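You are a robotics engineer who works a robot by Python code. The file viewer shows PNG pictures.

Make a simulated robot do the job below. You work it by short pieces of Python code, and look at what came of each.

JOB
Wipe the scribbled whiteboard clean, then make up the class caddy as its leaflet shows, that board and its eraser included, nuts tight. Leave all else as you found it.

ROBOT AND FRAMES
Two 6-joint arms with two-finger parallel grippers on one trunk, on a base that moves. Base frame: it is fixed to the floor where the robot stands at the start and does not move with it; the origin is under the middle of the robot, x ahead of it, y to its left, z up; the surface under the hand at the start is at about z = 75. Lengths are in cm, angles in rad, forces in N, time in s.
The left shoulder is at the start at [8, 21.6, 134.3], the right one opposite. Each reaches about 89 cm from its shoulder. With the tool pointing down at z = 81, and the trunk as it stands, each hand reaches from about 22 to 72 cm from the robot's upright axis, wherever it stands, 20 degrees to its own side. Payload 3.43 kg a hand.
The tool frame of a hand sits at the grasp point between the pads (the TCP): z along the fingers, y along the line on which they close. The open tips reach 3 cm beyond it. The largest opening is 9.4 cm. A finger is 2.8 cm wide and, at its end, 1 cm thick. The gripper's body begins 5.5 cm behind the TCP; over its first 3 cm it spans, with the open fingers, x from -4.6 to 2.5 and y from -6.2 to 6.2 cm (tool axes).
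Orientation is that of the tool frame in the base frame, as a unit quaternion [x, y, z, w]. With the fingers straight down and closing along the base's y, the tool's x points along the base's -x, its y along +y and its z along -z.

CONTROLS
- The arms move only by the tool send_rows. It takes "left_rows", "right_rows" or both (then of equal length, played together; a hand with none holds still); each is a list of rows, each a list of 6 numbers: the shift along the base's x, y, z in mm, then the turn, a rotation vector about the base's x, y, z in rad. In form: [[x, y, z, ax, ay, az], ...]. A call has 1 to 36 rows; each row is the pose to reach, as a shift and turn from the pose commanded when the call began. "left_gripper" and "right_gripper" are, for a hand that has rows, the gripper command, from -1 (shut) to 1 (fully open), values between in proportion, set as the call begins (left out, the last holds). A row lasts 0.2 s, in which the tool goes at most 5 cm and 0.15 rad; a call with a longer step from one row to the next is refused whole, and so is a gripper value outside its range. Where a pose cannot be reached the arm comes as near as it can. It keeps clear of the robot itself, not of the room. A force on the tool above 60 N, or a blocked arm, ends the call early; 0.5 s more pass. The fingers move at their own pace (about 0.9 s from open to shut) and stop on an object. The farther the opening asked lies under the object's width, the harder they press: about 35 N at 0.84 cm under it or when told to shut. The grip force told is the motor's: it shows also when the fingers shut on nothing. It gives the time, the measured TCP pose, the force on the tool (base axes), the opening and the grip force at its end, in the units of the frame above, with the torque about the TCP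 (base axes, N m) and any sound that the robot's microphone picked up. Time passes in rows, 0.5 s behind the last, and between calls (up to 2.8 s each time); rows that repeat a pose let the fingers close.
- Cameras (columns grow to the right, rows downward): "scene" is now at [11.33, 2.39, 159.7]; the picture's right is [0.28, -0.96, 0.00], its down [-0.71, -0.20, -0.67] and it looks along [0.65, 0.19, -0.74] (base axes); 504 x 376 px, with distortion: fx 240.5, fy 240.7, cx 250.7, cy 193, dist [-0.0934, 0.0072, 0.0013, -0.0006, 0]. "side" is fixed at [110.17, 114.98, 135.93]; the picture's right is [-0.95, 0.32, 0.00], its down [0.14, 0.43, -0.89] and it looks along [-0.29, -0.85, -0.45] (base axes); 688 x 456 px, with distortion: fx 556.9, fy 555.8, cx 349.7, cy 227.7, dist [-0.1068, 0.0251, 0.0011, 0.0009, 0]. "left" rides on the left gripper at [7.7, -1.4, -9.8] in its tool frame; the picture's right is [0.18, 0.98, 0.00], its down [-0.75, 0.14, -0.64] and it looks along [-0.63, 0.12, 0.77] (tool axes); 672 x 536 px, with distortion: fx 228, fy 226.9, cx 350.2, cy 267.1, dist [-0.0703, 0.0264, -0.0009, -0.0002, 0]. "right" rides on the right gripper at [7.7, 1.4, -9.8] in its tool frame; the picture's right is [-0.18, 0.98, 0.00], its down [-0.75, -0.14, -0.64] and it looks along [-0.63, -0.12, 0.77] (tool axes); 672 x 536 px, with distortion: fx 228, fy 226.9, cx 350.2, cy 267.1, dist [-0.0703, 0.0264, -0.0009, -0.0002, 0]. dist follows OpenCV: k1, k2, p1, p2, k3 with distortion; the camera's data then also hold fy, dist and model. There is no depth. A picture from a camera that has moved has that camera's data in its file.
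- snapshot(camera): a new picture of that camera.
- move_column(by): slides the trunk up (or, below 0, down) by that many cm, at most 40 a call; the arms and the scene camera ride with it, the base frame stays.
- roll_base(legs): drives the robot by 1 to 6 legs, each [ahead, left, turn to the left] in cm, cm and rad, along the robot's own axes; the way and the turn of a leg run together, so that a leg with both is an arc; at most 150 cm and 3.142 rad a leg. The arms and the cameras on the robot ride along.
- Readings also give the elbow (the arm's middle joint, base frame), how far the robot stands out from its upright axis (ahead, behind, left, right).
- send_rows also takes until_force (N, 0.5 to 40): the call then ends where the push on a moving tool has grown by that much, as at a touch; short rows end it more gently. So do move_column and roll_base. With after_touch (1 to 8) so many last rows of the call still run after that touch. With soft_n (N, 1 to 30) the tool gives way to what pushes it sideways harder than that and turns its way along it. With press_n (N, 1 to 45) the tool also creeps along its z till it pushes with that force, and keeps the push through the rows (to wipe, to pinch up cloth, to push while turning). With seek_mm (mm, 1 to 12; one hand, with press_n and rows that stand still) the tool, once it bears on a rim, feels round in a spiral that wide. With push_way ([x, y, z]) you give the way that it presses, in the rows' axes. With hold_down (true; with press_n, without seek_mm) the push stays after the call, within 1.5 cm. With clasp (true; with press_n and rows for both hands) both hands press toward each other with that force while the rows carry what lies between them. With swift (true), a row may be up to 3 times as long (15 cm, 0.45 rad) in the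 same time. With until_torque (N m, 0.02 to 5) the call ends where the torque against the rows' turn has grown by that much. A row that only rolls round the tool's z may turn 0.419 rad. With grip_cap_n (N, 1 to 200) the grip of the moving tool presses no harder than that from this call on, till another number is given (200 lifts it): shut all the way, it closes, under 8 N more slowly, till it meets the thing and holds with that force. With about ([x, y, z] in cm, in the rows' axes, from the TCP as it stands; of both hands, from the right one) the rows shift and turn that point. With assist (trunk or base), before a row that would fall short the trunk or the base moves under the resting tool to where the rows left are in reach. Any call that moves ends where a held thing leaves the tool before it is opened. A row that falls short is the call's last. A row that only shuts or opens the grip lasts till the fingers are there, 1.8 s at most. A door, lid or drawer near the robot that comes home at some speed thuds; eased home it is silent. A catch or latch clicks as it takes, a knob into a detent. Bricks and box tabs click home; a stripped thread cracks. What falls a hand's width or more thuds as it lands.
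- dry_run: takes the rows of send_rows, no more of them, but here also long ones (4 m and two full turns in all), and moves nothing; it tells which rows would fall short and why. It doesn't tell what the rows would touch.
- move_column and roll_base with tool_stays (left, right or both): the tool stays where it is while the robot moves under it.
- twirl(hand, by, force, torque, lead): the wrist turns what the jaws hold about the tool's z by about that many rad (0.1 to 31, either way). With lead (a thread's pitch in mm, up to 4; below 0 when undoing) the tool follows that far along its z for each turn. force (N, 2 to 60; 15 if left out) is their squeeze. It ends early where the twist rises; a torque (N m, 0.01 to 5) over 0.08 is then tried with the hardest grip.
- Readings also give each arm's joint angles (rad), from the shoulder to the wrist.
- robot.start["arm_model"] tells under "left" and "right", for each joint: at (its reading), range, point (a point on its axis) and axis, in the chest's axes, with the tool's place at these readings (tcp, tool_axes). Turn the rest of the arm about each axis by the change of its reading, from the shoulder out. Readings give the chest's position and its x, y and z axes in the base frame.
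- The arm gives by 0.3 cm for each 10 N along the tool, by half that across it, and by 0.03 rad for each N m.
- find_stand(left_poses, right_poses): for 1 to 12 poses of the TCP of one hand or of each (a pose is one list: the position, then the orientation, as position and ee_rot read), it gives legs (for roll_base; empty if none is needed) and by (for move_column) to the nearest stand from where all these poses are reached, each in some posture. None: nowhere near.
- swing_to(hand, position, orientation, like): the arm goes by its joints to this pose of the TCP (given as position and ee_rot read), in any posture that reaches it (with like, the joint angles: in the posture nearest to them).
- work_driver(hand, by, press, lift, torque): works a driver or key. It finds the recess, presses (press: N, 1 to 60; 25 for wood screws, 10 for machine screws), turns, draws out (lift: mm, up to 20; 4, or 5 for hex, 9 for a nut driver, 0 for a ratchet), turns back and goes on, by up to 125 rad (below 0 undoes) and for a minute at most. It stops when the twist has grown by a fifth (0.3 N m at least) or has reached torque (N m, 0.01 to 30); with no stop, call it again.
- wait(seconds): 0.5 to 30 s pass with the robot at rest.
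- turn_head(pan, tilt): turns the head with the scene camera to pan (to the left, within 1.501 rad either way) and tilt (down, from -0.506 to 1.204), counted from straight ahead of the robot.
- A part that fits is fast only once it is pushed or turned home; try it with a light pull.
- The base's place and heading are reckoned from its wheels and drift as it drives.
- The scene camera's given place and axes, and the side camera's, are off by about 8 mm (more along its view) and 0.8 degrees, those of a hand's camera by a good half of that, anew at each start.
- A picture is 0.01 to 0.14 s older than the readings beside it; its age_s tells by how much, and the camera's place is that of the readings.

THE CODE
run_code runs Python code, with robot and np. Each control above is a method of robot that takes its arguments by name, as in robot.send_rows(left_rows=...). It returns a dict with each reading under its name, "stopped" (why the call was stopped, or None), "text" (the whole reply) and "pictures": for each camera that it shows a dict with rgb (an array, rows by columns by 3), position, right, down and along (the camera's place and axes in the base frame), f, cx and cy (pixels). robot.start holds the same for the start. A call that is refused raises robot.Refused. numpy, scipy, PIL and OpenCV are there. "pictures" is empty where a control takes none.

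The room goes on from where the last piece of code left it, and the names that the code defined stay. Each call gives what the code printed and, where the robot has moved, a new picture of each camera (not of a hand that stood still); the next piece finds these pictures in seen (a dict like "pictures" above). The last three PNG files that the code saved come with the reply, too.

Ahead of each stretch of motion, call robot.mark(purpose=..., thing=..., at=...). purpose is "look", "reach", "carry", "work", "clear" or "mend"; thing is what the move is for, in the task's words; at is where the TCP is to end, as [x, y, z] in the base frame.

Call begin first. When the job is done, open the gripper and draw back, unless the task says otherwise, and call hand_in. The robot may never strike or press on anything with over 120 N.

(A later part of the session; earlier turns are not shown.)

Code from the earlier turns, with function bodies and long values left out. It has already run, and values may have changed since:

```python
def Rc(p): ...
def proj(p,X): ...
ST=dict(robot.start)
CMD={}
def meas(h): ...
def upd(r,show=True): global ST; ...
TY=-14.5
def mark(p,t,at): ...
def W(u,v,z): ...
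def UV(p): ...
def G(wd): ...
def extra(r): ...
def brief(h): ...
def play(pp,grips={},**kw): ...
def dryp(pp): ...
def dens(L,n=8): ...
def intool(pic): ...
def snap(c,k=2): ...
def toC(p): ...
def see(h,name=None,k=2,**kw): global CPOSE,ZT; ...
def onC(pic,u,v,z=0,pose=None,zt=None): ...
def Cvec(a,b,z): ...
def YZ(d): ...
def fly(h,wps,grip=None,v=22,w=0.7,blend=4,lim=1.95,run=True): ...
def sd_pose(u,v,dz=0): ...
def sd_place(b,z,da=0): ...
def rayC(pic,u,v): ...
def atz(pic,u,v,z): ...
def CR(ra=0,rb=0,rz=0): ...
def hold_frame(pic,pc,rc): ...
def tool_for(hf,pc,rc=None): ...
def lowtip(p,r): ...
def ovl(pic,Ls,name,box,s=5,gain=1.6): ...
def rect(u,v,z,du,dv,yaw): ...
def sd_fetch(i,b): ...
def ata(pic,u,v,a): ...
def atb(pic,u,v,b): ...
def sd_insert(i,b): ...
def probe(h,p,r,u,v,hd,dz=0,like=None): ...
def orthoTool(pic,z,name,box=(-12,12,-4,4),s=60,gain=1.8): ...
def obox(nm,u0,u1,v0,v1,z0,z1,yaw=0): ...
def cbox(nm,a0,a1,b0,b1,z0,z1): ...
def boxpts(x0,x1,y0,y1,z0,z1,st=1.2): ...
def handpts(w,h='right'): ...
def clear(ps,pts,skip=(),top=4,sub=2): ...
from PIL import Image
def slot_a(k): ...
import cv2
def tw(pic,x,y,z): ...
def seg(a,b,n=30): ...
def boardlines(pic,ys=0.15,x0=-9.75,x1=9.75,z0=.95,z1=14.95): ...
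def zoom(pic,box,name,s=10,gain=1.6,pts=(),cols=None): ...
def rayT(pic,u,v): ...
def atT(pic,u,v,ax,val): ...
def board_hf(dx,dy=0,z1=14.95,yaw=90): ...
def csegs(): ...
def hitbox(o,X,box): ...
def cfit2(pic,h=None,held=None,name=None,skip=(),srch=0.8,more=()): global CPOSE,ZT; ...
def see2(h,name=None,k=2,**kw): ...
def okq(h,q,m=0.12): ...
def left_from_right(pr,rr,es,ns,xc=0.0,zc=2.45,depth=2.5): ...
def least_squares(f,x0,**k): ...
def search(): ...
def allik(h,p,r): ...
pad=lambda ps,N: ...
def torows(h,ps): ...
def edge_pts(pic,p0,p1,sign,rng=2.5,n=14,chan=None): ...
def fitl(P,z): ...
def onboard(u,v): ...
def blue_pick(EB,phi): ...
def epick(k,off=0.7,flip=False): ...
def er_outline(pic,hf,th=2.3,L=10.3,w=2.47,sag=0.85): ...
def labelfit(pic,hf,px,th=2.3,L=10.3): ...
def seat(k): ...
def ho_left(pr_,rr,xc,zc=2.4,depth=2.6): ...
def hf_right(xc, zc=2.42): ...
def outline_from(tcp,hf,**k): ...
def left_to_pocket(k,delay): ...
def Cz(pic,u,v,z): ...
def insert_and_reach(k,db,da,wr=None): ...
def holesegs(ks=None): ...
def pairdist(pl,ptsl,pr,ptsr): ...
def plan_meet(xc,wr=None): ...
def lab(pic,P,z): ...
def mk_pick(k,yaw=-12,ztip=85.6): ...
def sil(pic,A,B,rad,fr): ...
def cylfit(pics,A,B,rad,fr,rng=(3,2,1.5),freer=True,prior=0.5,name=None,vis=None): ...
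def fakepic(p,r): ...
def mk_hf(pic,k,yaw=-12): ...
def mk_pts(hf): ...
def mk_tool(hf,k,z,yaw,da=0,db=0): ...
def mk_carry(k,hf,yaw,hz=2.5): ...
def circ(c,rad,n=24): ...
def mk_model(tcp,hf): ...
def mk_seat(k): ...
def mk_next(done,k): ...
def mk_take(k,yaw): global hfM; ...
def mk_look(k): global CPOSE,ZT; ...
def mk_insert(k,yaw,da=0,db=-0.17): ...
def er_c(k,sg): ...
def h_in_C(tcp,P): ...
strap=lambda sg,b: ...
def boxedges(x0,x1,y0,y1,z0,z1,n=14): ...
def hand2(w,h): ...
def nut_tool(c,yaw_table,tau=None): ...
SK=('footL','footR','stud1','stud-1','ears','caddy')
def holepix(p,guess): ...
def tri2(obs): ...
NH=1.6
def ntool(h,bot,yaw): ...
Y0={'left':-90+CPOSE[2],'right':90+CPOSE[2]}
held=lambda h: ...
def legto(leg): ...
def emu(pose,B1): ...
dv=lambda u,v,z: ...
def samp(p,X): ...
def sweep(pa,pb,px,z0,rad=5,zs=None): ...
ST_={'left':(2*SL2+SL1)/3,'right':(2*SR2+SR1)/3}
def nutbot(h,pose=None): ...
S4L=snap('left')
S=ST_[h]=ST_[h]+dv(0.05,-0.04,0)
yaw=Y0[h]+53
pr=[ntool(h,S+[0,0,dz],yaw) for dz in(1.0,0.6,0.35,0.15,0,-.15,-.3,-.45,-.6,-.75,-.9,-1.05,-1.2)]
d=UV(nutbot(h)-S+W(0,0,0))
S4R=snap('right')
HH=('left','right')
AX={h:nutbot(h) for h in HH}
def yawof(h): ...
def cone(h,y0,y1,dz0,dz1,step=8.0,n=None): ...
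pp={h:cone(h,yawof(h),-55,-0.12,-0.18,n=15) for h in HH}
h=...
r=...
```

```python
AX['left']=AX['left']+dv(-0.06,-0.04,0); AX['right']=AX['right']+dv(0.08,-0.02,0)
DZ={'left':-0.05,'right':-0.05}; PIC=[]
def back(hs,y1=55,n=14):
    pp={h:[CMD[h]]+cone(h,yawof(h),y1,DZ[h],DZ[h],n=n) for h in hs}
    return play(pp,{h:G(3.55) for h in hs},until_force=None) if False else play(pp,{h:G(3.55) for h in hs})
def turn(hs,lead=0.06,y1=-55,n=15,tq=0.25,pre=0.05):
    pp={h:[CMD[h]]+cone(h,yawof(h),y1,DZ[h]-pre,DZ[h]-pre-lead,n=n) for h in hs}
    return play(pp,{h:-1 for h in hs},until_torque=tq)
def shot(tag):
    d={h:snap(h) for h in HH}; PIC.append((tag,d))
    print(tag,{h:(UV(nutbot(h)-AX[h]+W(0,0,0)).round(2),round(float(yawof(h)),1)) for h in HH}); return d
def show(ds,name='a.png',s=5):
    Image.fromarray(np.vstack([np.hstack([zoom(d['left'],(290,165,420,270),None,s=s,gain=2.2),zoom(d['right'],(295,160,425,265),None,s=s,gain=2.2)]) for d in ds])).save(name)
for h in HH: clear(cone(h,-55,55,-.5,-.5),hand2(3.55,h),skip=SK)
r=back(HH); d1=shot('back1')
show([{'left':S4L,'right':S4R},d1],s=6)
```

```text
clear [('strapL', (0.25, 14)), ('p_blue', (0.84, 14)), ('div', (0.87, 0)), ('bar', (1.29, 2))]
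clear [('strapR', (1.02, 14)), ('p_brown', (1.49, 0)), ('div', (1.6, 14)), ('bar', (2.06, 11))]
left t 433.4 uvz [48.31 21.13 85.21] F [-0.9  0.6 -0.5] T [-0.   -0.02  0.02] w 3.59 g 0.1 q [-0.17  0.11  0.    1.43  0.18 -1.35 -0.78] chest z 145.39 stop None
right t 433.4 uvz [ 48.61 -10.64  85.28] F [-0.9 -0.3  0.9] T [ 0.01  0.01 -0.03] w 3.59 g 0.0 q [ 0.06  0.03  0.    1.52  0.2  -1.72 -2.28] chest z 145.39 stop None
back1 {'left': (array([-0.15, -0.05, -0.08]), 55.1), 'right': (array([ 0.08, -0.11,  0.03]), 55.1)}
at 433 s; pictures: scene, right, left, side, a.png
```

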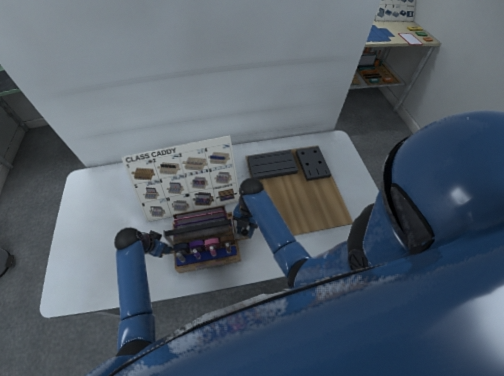

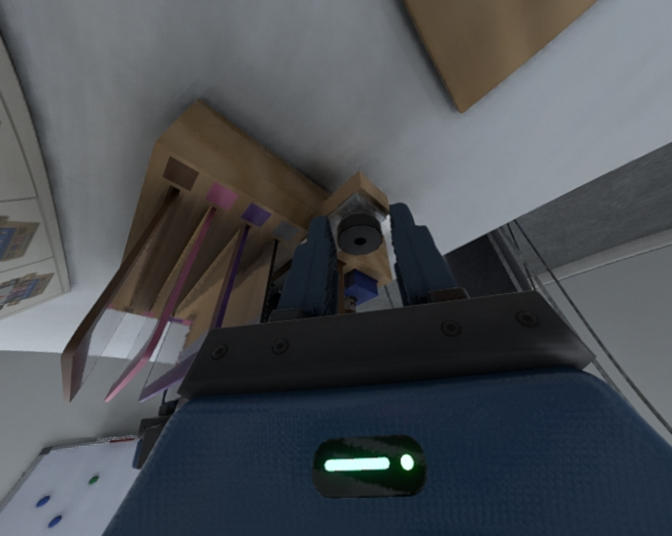

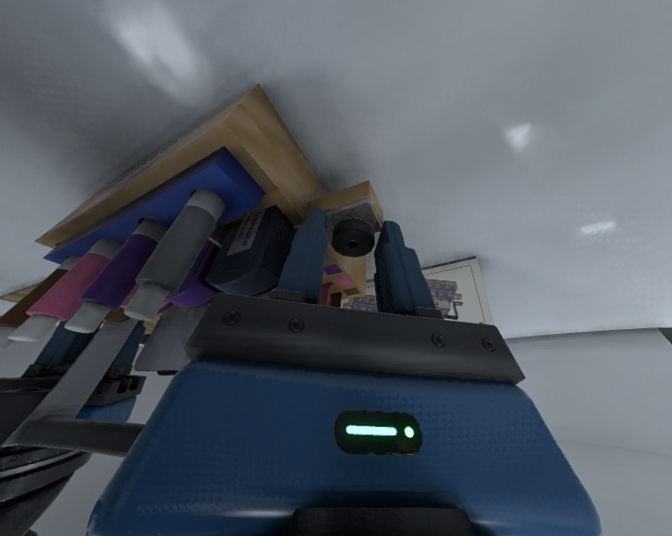

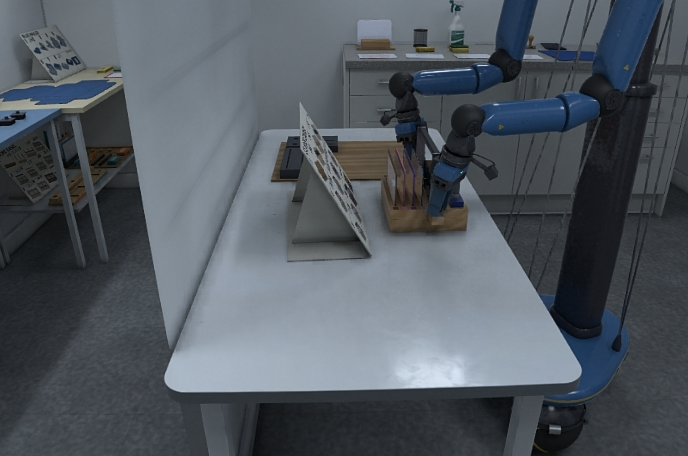

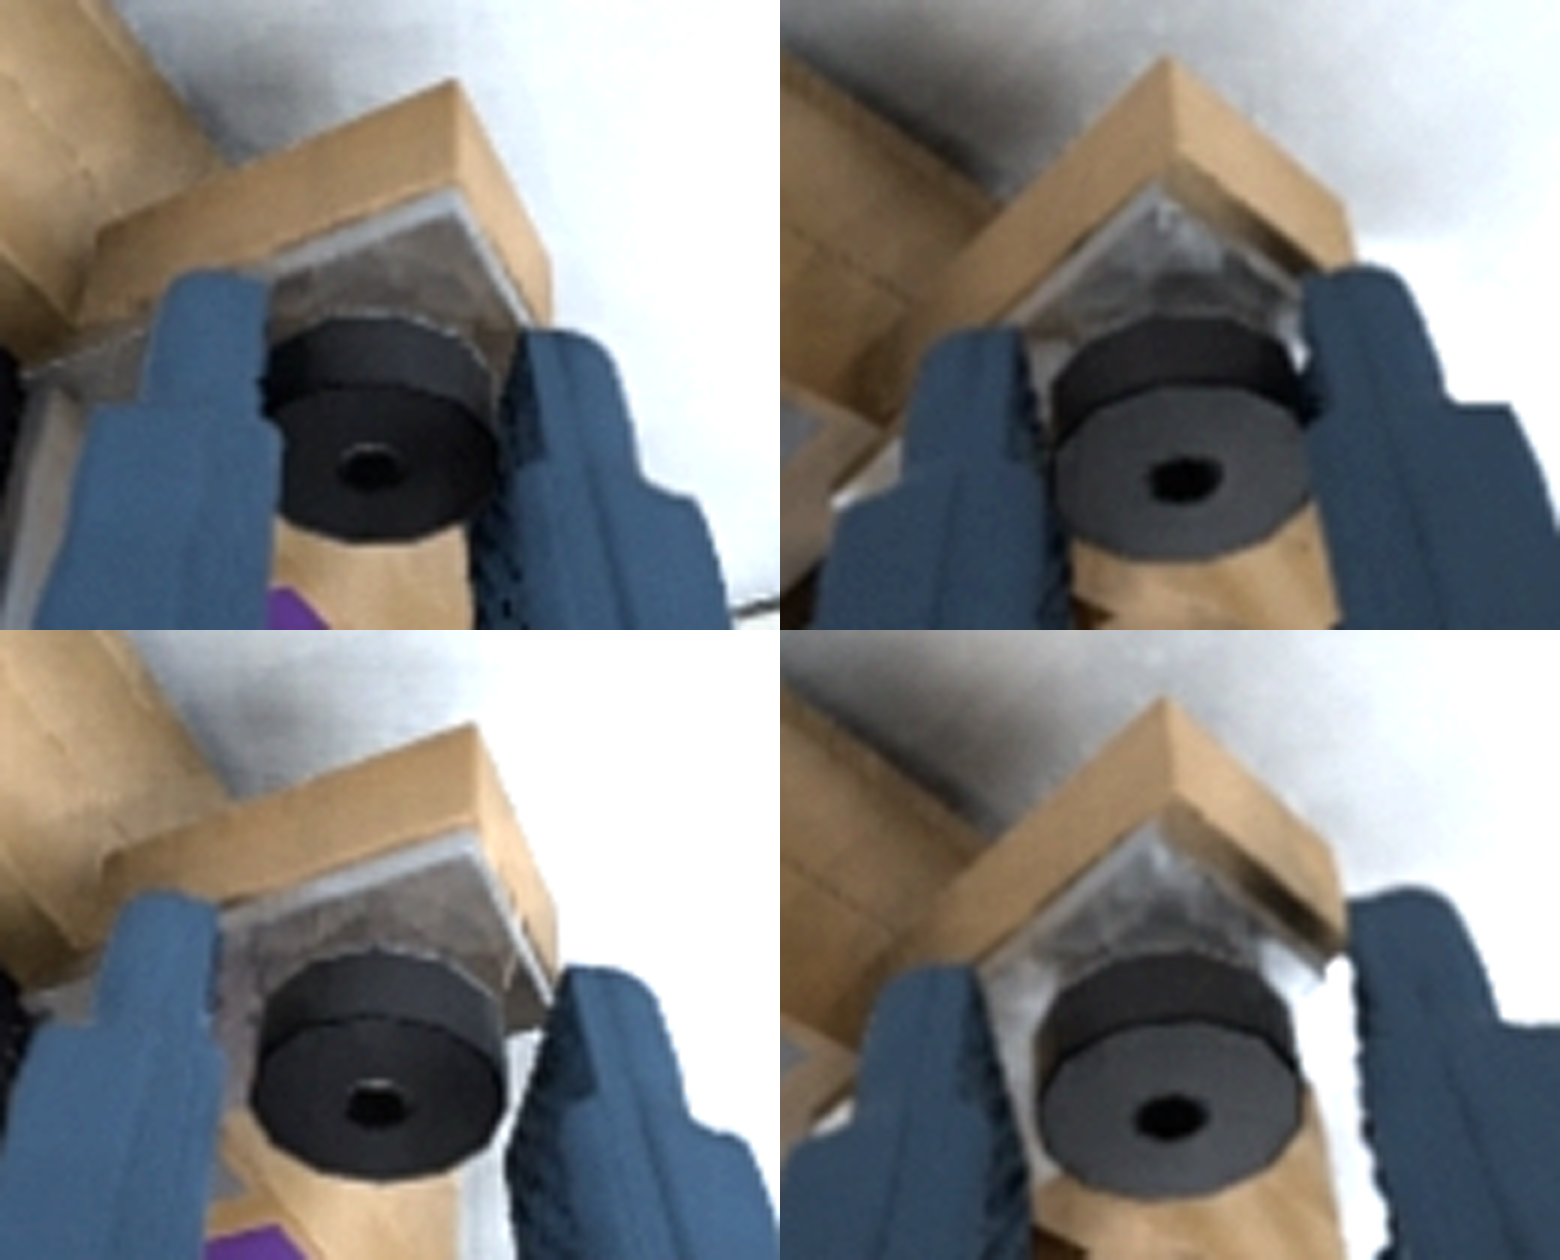

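```python
def pshift(pa,pb,c,rx=14,ry=10,s=6):
    f=lambda p,ex: cv2.resize(p['rgb'][c[1]-ry-ex:c[1]+ry+ex,c[0]-rx-ex:c[0]+rx+ex].astype(np.float32).mean(2),None,fx=8,fy=8,interpolation=cv2.INTER_CUBIC)
    m=cv2.matchTemplate(f(pb,s),f(pa,0),cv2.TM_CCOEFF_NORMED); y,x=np.unravel_index(m.argmax(),m.shape); return np.array([x/8-s,y/8-s])
REF=d1; EAR={'left':(366,187),'right':(359,180)}; HOLE={'left':(353,244),'right':(360,241)}
def sunk(d):
    out={}
    for h in HH:
        e=pshift(REF[h],d[h],EAR[h]); n_=pshift(REF[h],d[h],HOLE[h],8,6,8)
        X=AX[h]+[0,0,NH]; k=(proj(REF[h],X+[0,0,.1])-proj(REF[h],X))[0,1]/.1
        out[h]=(round(float((n_[1]-e[1]*1.2)/k),3),n_.round(1),e.round(1))
    return out
print(sunk({'left':S4L,'right':S4R}))
for i in range(3):
    r=turn(HH,lead=0.04)
    if r['stopped']: break
    for h in HH: DZ[h]-=0.035
    r=back(HH); d=shot('b'); print(sunk(d))
show([d1,d],s=6)
```

```text
{'left': (0.116, array([-1., -1.]), array([-2.6, -2. ])), 'right': (0.044, array([ 2.1, -1.2]), array([ 0.5, -1.5]))}
left t 437.5 uvz [49.3  21.17 85.13] F [-2.7  0.6  0.2] T [-0.01 -0.04  0.04] w 2.58 g 34.6 q [-0.19  0.42  0.    0.99  0.13 -1.64 -2.65] chest z 145.39 stop None
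right t 437.5 uvz [ 47.59 -10.49  85.09] F [ 0.8 -1.4  0.5] T [ 0.03 -0.    0.  ] w 2.66 g 35.2 q [-0.02 -0.22  0.    1.78  0.07 -1.3  -0.28] chest z 145.39 stop None
left t 441.4 uvz [48.45 21.17 85.14] F [-0.8  0.7 -0.7] T [-0.02 -0.03  0.02] w 3.6 g 0.2 q [-0.17  0.11  0.    1.43  0.18 -1.34 -0.77] chest z 145.39 stop None
right t 441.4 uvz [ 48.56 -10.62  85.24] F [1.1 0.8 0.4] T [0.02 0.03 0.01] w 3.58 g 0.0 q [ 0.06  0.03  0.    1.52  0.2  -1.73 -2.27] chest z 145.39 stop None
b {'left': (array([ 0.02,  0.01, -0.14]), 55.2), 'right': (array([ 0.02, -0.08, -0.01]), 54.8)}
{'left': (0.019, array([-1.8, -1.9]), array([-1.5, -1.8])), 'right': (0.016, array([ 1.5, -1. ]), array([ 1., -1.]))}
left t 445.5 uvz [49.21 20.91 85.17] F [-5.4 -3.1  2.3] T [0.17 0.28 0.01] w 2.59 g 34.7 q [-0.2   0.42  0.    0.99  0.12 -1.64 -2.66] chest z 145.54 stop None
right t 445.5 uvz [ 47.53 -10.5   85.26] F [ 1.4 -0.2  2.5] T [-0.03  0.02  0.05] w 2.68 g 35.3 q [-0.02 -0.22  0.    1.78  0.08 -1.3  -0.29] chest z 145.54 stop None
left t 449.7 uvz [48.5  20.92 85.03] F [ 0.4  0.  -0.1] T [-0.01  0.02 -0.02] w 3.58 g 0.1 q [-0.17  0.11  0.    1.42  0.18 -1.35 -0.77] chest z 145.41 stop None
right t 449.7 uvz [ 48.57 -10.5   85.09] F [ 0.1 -0.2 -0.3] T [-0.    0.01  0.02] w 3.58 g 0.0 q [ 0.06  0.04  0.    1.51  0.2  -1.72 -2.28] chest z 145.41 stop None
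b {'left': (array([ 0.02, -0.25, -0.26]), 55.2), 'right': (array([ 0.02,  0.04, -0.16]), 55.3)}
{'left': (-0.025, array([-0.4,  0. ]), array([-0.4,  0.2])), 'right': (-0.014, array([2.5, 0.9]), array([2.2, 0.9]))}
left t 454.0 uvz [49.3  21.18 85.22] F [-0.5 -2.5  0. ] T [-0.05  0.14  0.04] w 2.63 g 34.8 q [-0.19  0.42  0.    0.99  0.13 -1.64 -2.66] chest z 145.41 stop None
right t 454.0 uvz [ 47.78 -10.57  85.01] F [-1.   5.4  1.1] T [-0.08 -0.04  0.07] w 2.67 g 35.0 q [-0.02 -0.22  0.    1.77  0.08 -1.3  -0.29] chest z 145.41 stop None
left t 458.4 uvz [48.5  21.21 85.08] F [ 0.3 -0.  -0.1] T [-0.02 -0.03  0.  ] w 3.58 g 0.1 q [-0.17  0.11  0.    1.42  0.18 -1.34 -0.78] chest z 145.41 stop None
right t 458.4 uvz [ 48.5  -10.68  84.96] F [-0.6 -0.7  0.4] T [ 0.07 -0.02 -0.02] w 3.59 g 0.2 q [ 0.06  0.03  0.    1.52  0.19 -1.71 -2.28] chest z 145.41 stop None
b {'left': (array([ 0.06,  0.06, -0.21]), 55.0), 'right': (array([-0.02, -0.15, -0.3 ]), 55.0)}
{'left': (-0.075, array([-3.9,  0. ]), array([-3.8,  0.8])), 'right': (-0.061, array([0.2, 1.6]), array([0.2, 2. ]))}
at 458 s; pictures: scene, side, a.png
```

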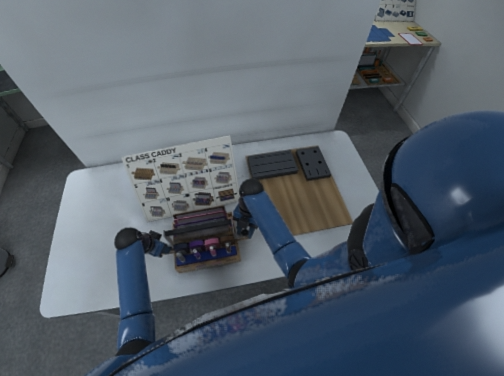

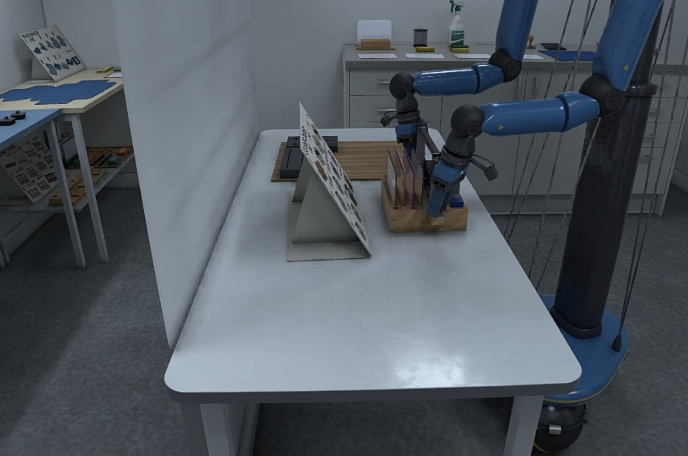

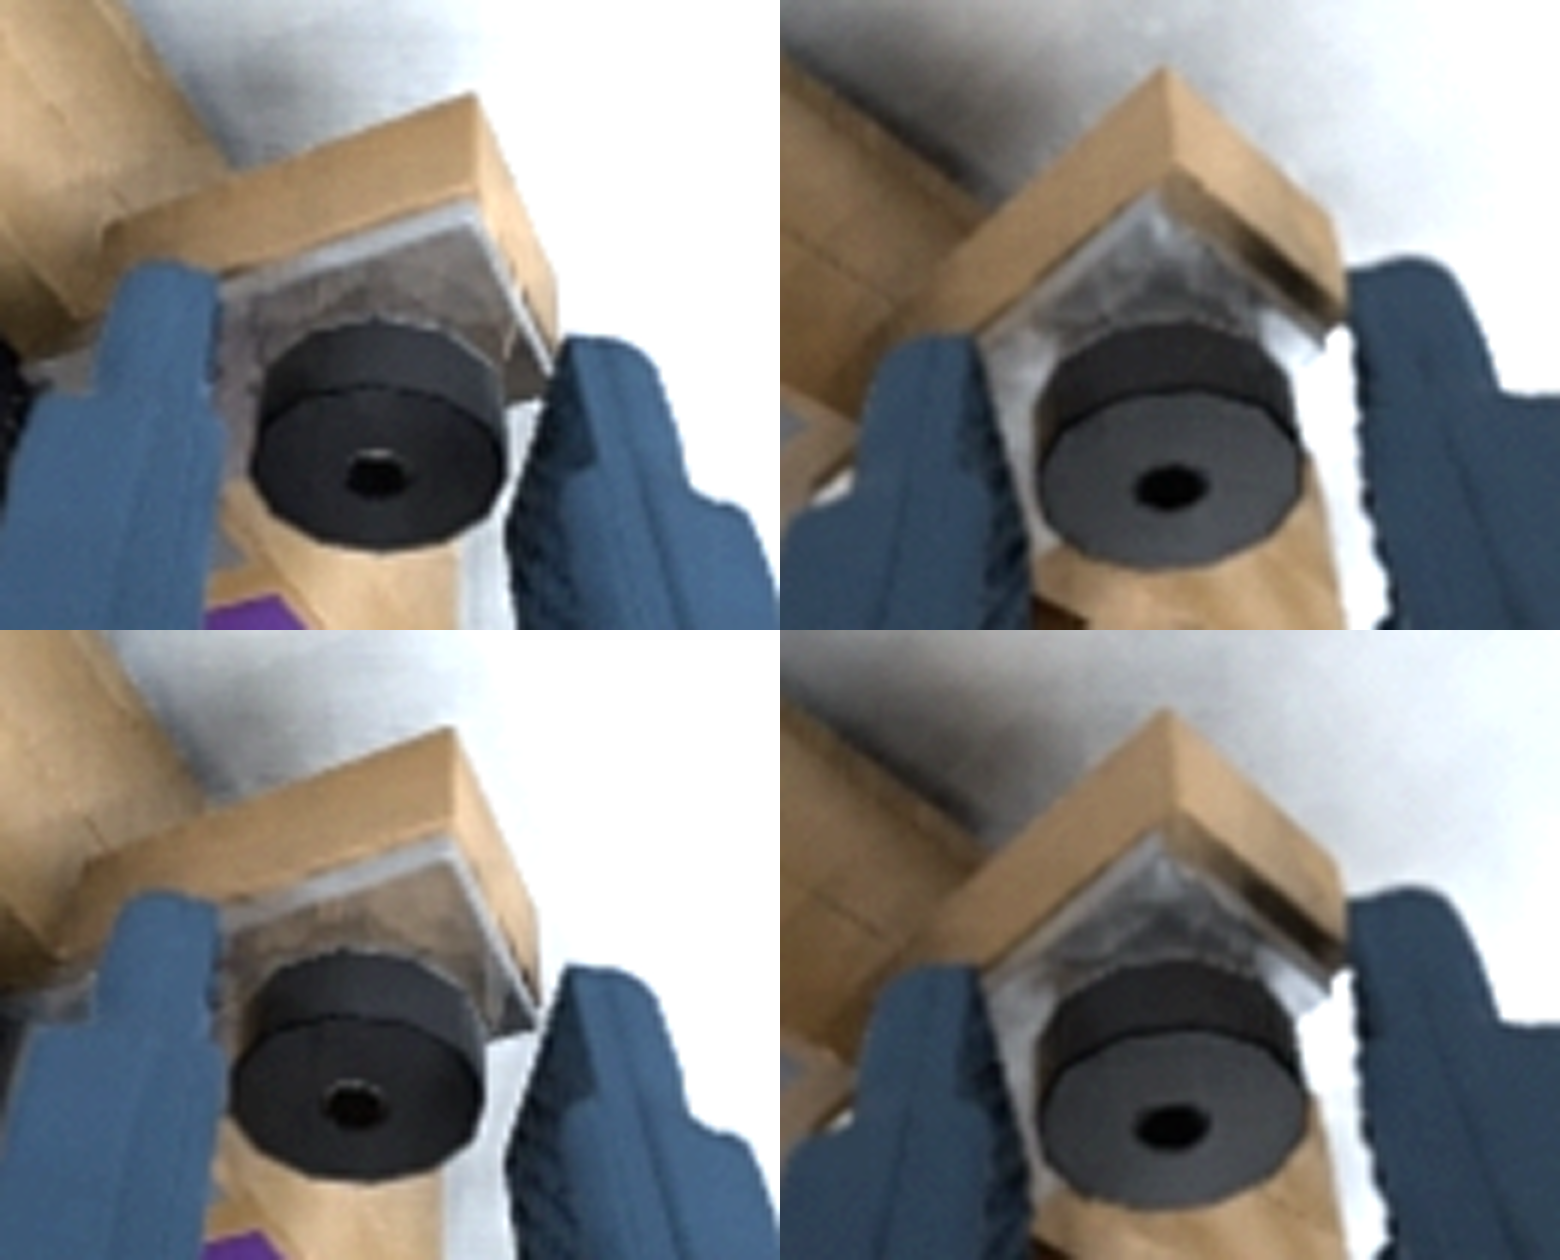

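```python
def play0(pp,grips,**kw):
    "like play, but keeps the commanded pose open-loop unless stopped"
    a={h+'_rows':torows(h,ps) for h,ps in pp.items()}; a.update({h+'_gripper':float(g) for h,g in grips.items()})
    r=upd(robot.send_rows(**a,**kw),False)
    for h in pp: CMD[h]=meas(h) if r['stopped'] else pp[h][-1]
    print('t',ST['time'],' | '.join(f"{h} yaw {yawof(h):.0f} F{UV(np.array(ST[h+'_wrist_force'])).round(1)} Tz {ST[h+'_torque'][2]:.2f} w {ST[h+'_gripper_width']} g {ST[h+'_grip_force']}" for h in HH))
    extra(r); return r
def back(hs,y1=55,n=14):
    return play0({h:[CMD[h]]+cone(h,yawof(h),y1,DZ[h],DZ[h],n=n) for h in hs},{h:G(3.55) for h in hs})
def turn(hs,lead=0.04,y1=-55,n=15,tq=0.15,pre=0.04,g=G(2.15)):
    return play0({h:[CMD[h]]+cone(h,yawof(h),y1,DZ[h]-pre,DZ[h]-pre-lead,n=n) for h in hs},{h:g for h in hs},until_torque=tq)
def shot(tag):
    keep=dict(CMD); d={h:snap(h) for h in HH}; PIC.append((tag,d)); CMD.update(keep); return d
for h in HH: CMD[h]=ntool(h,AX[h]+[0,0,DZ[h]],Y0[h]+55)
for i in range(4):
    r=turn(HH)
    if r['stopped']: break
    for h in HH: DZ[h]-=0.035
    r=back(HH); d=shot('b'); print(sunk(d))
show([d1,d],s=6); print(DZ)
```

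```text
t 462.4 left yaw -55 F[-1.5 -2.6  1.6] Tz 0.05 w 2.62 g 19.5 | right yaw -55 F[-1.2  4.   0.4] Tz 0.04 w 2.68 g 20.9
t 466.7 left yaw 55 F[ 0.1 -1.  -0.2] Tz 0.02 w 3.53 g 0.0 | right yaw 55 F[-0.2 -0.5 -0.1] Tz 0.00 w 3.56 g 0.0
{'left': (-0.094, array([-3. , -0.4]), array([-3.4,  0.6])), 'right': (-0.109, array([0.1, 0.9]), array([0.1, 1.9]))}
t 470.6 left yaw -55 F[-0.1 -4.6  0.1] Tz 0.01 w 2.62 g 17.8 | right yaw -55 F[-5.5  4.2  0.7] Tz 0.08 w 2.62 g 20.6
t 474.9 left yaw 55 F[ 0.5 -0.3 -0.4] Tz 0.02 w 3.51 g 0.1 | right yaw 55 F[ 0.4  1.1 -0.1] Tz 0.00 w 3.55 g 0.0
{'left': (-0.123, array([-3.4, -0.9]), array([-3.6,  0.5])), 'right': (-0.05, array([1.2, 3.1]), array([1.2, 3.1]))}
t 478.9 left yaw -55 F[ 1.3 -3.5 -0.5] Tz 0.04 w 2.62 g 17.7 | right yaw -55 F[-6.3  1.1  4.1] Tz 0.07 w 2.62 g 16.8
t 483.8 left yaw 55 F[ 0.3  0.6 -0.5] Tz 0.01 w 3.49 g 0.0 | right yaw 55 F[ 0.1  0.  -0.6] Tz 0.00 w 3.5 g 0.1
{'left': (-0.137, array([-3.5,  0. ]), array([-3.2,  1.4])), 'right': (-0.026, array([0.2, 3.9]), array([0.5, 3.5]))}
t 487.9 left yaw -55 F[-0.4 -5.3  0.3] Tz 0.08 w 2.59 g 17.4 | right yaw -55 F[-6.   2.7 -0.1] Tz 0.01 w 2.62 g 17.4
t 492.6 left yaw 55 F[-0.4 -0.2  0. ] Tz 0.02 w 3.51 g 0.1 | right yaw 55 F[-0.2  0.4 -0.2] Tz 0.01 w 3.52 g 0.0
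{'left': (-0.096, array([-3.2,  0.5]), array([-3.4,  1.4])), 'right': (0.014, array([-2.6,  4.4]), array([1.5, 3.5]))}
{'left': -0.29500000000000004, 'right': -0.29500000000000004}
at 493 s; pictures: scene, side, a.png
```

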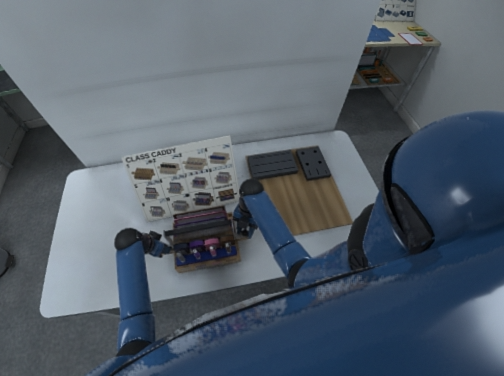

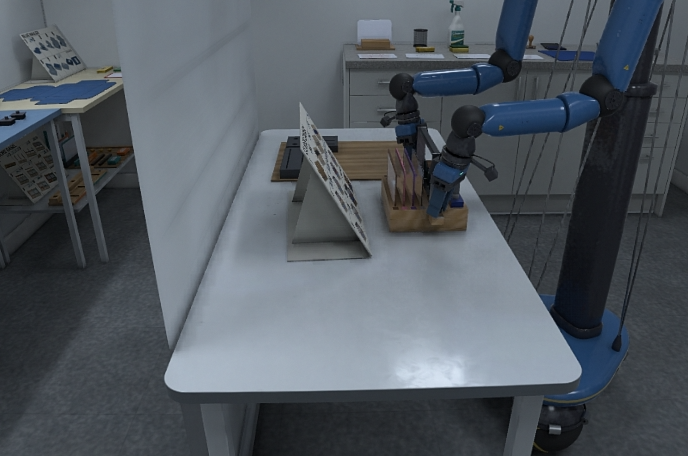

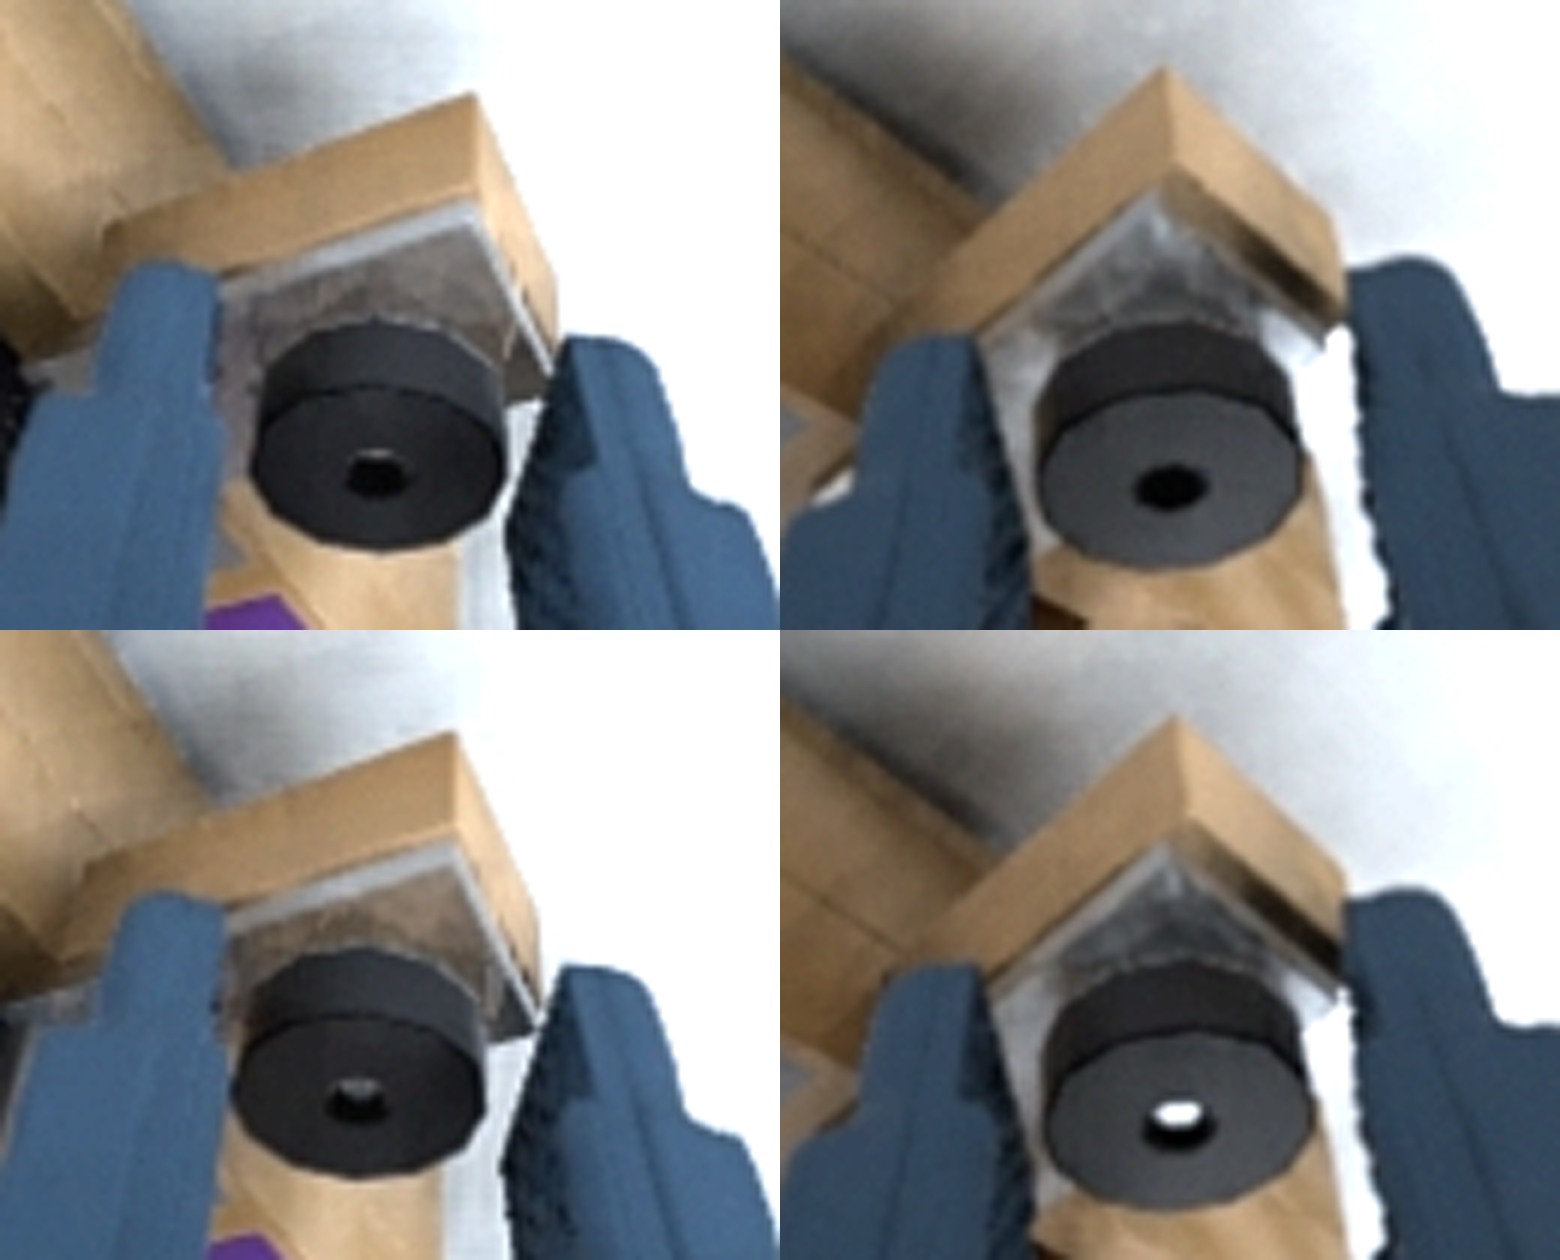

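```python
AX['left']=AX['left']+dv(-0.03,-0.08,0); AX['right']=AX['right']+dv(-0.07,0.04,0)
RIM={'left':(352,253),'right':(360,251)}
def sunk(d):
    out={}
    for h in HH:
        e=pshift(REF[h],d[h],EAR[h]); n_=pshift(REF[h],d[h],RIM[h],12,5,6)
        X=AX[h]+[0,0,NH]; k=(proj(REF[h],X+[0,0,.1])-proj(REF[h],X))[0,1]/.1
        out[h]=(round(float((n_[1]-e[1]*1.25)/k),3),n_.round(1),e.round(1))
    return out
for t,d_ in PIC: print({h:v[0] for h,v in sunk(d_).items()})
for i in range(4):
    r=turn(HH,lead=0.03)
    if r['stopped']: break
    for h in HH: DZ[h]-=0.03
    r=back(HH); d=shot('b'); print(sunk(d))
show([d1,shot('x')],s=6); print(DZ)
```

```text
{'left': 0.0, 'right': 0.0}
{'left': 0.026, 'right': 0.02}
{'left': -0.026, 'right': -0.017}
{'left': -0.068, 'right': -0.06}
{'left': -0.096, 'right': -0.117}
{'left': -0.114, 'right': -0.141}
{'left': -0.195, 'right': -0.208}
{'left': -0.185, 'right': -0.208}
t 496.7 left yaw -55 F[-1.  -0.3  3.3] Tz -0.02 w 2.58 g 17.8 | right yaw -55 F[-2.   1.3  0.5] Tz -0.03 w 2.63 g 18.0
t 500.6 left yaw 55 F[-0.1 -0.2 -0.1] Tz 0.01 w 3.52 g 0.0 | right yaw 55 F[0.2 1.  0. ] Tz 0.03 w 3.5 g 0.0
{'left': (-0.182, array([-1.9, -1.2]), array([-2.2,  0.8])), 'right': (-0.216, array([0.5, 0.2]), array([1.2, 2.4]))}
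t 504.7 left yaw -55 F[-1.4 -0.6  1.6] Tz 0.00 w 2.62 g 17.7 | right yaw -55 F[1.7 3.7 0.1] Tz 0.03 w 2.62 g 17.6
t 508.5 left yaw 55 F[-0.2  0.3 -1. ] Tz -0.01 w 3.47 g 0.0 | right yaw 55 F[ 0.3  0.8 -0.2] Tz 0.03 w 3.49 g 0.0
{'left': (-0.221, array([-0.9,  0. ]), array([-1.2,  2.1])), 'right': (-0.201, array([1.1, 0.8]), array([1.6, 2.6]))}
t 512.6 left yaw -55 F[-0.8 -2.8  1.5] Tz 0.03 w 2.6 g 17.8 | right yaw -55 F[-0.3  4.1  0.9] Tz 0.03 w 2.63 g 17.8
t 517.2 left yaw 55 F[-0.3 -0.8 -0.4] Tz 0.01 w 3.55 g 0.1 | right yaw 55 F[-0.   0.1  0. ] Tz -0.01 w 3.49 g 0.1
{'left': (-0.237, array([-2.2, -0.5]), array([-2.5,  1.9])), 'right': (-0.193, array([1.9, 0.4]), array([1.8, 2.2]))}
t 519.6 left yaw 18 F[ 0.6 -0.4  0.6] Tz 0.05 w 2.62 g 17.6 | right yaw 18 F[-0.3  0.2  1.2] Tz -0.01 w 2.61 g 16.8
  | stopped in row 8 (right hand): the torque grew by the amount asked; the commanded pose is now the measured one
{'left': -0.3850000000000001, 'right': -0.3850000000000001}
at 520 s; pictures: scene, right, left, side, a.png
```

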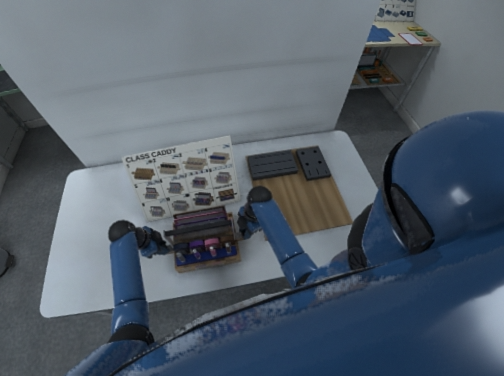

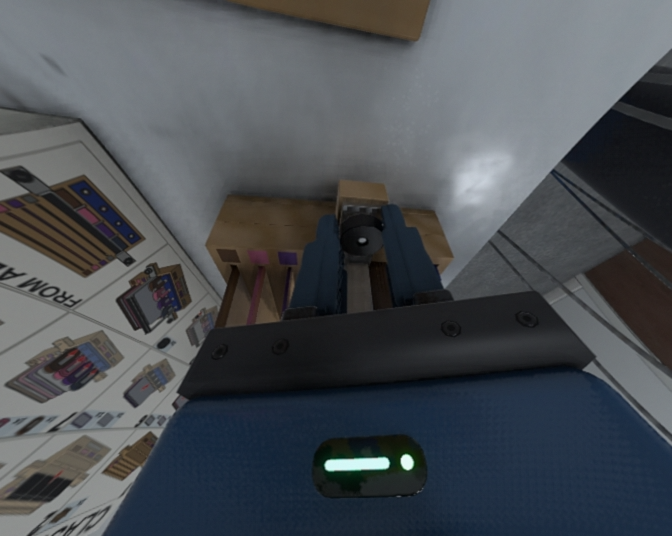

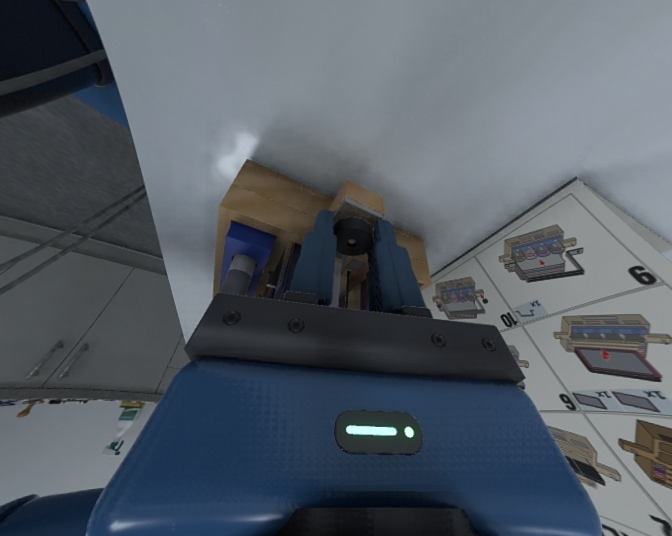

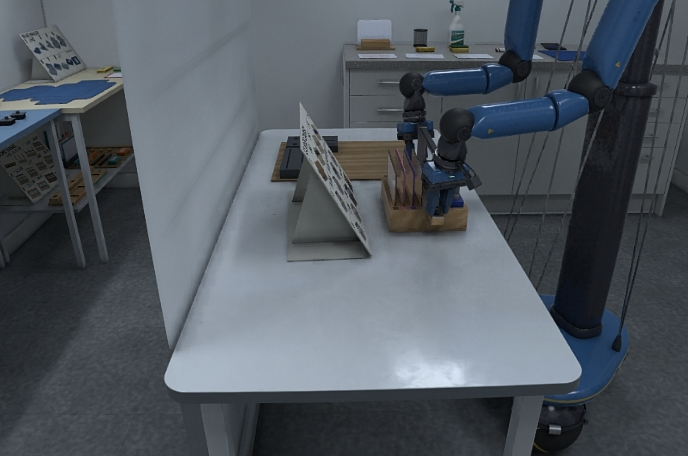

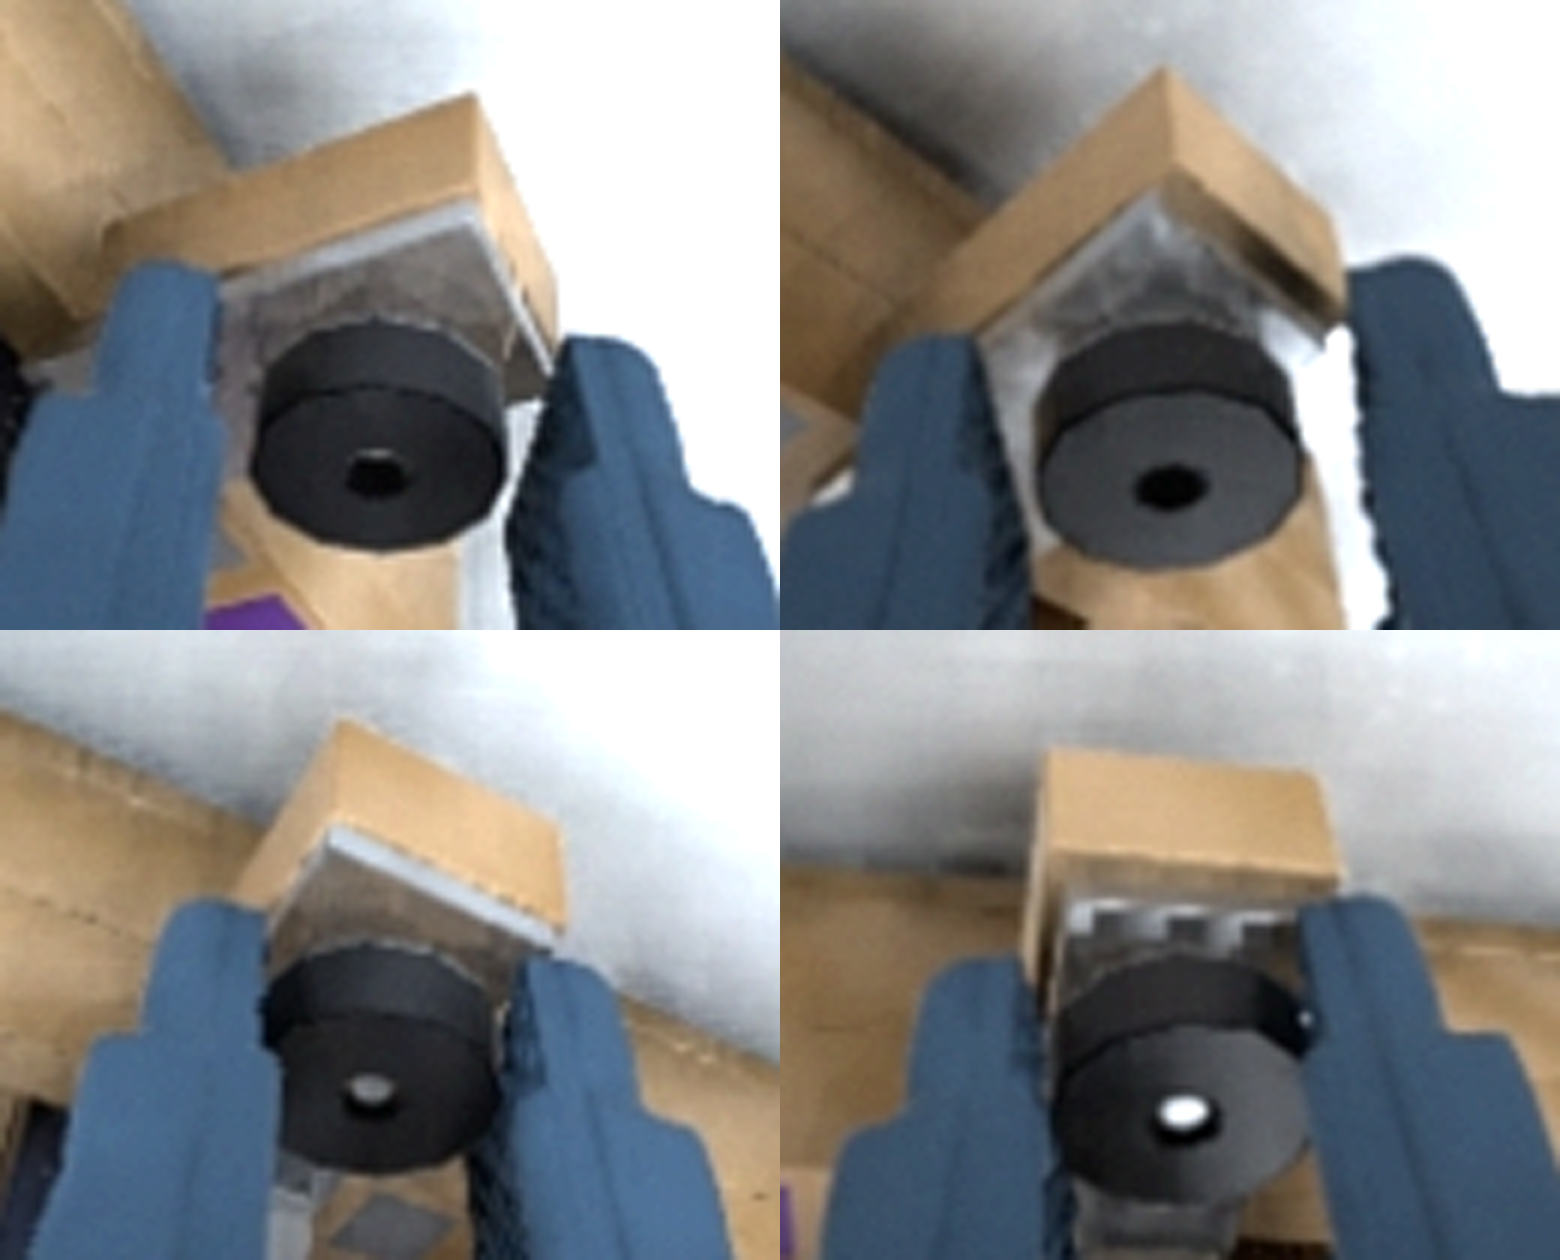

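```python
rows=[]
for h,box in(('left',(325,210,381,262)),('right',(334,208,390,260))):
    ims=[zoom(d_[h],box,None,s=5,gain=2.4) for t,d_ in PIC]
    ims=ims+[np.zeros_like(ims[0])]*(12-len(ims))
    rows+= [np.hstack(ims[:6]),np.hstack(ims[6:12])]
Image.fromarray(np.vstack(rows)).save('a.png'); print(len(PIC))
for h in HH: print(h,UV(nutbot(h)).round(2),UV(AX[h]).round(2))
sd=snap('side'); u,v=proj(sd,AX['left'])[0]; zoom(sd,(int(u)-35,int(v)-25,int(u)+35,int(v)+30),'b.png',s=14,gain=1.6)
```

```text
12
left [48.98 20.7  81.61] [48.86 20.73 81.8 ]
right [ 48.02 -10.19  81.42] [ 48.02 -10.19  81.85]
at 520 s; pictures: a.png, b.png
```

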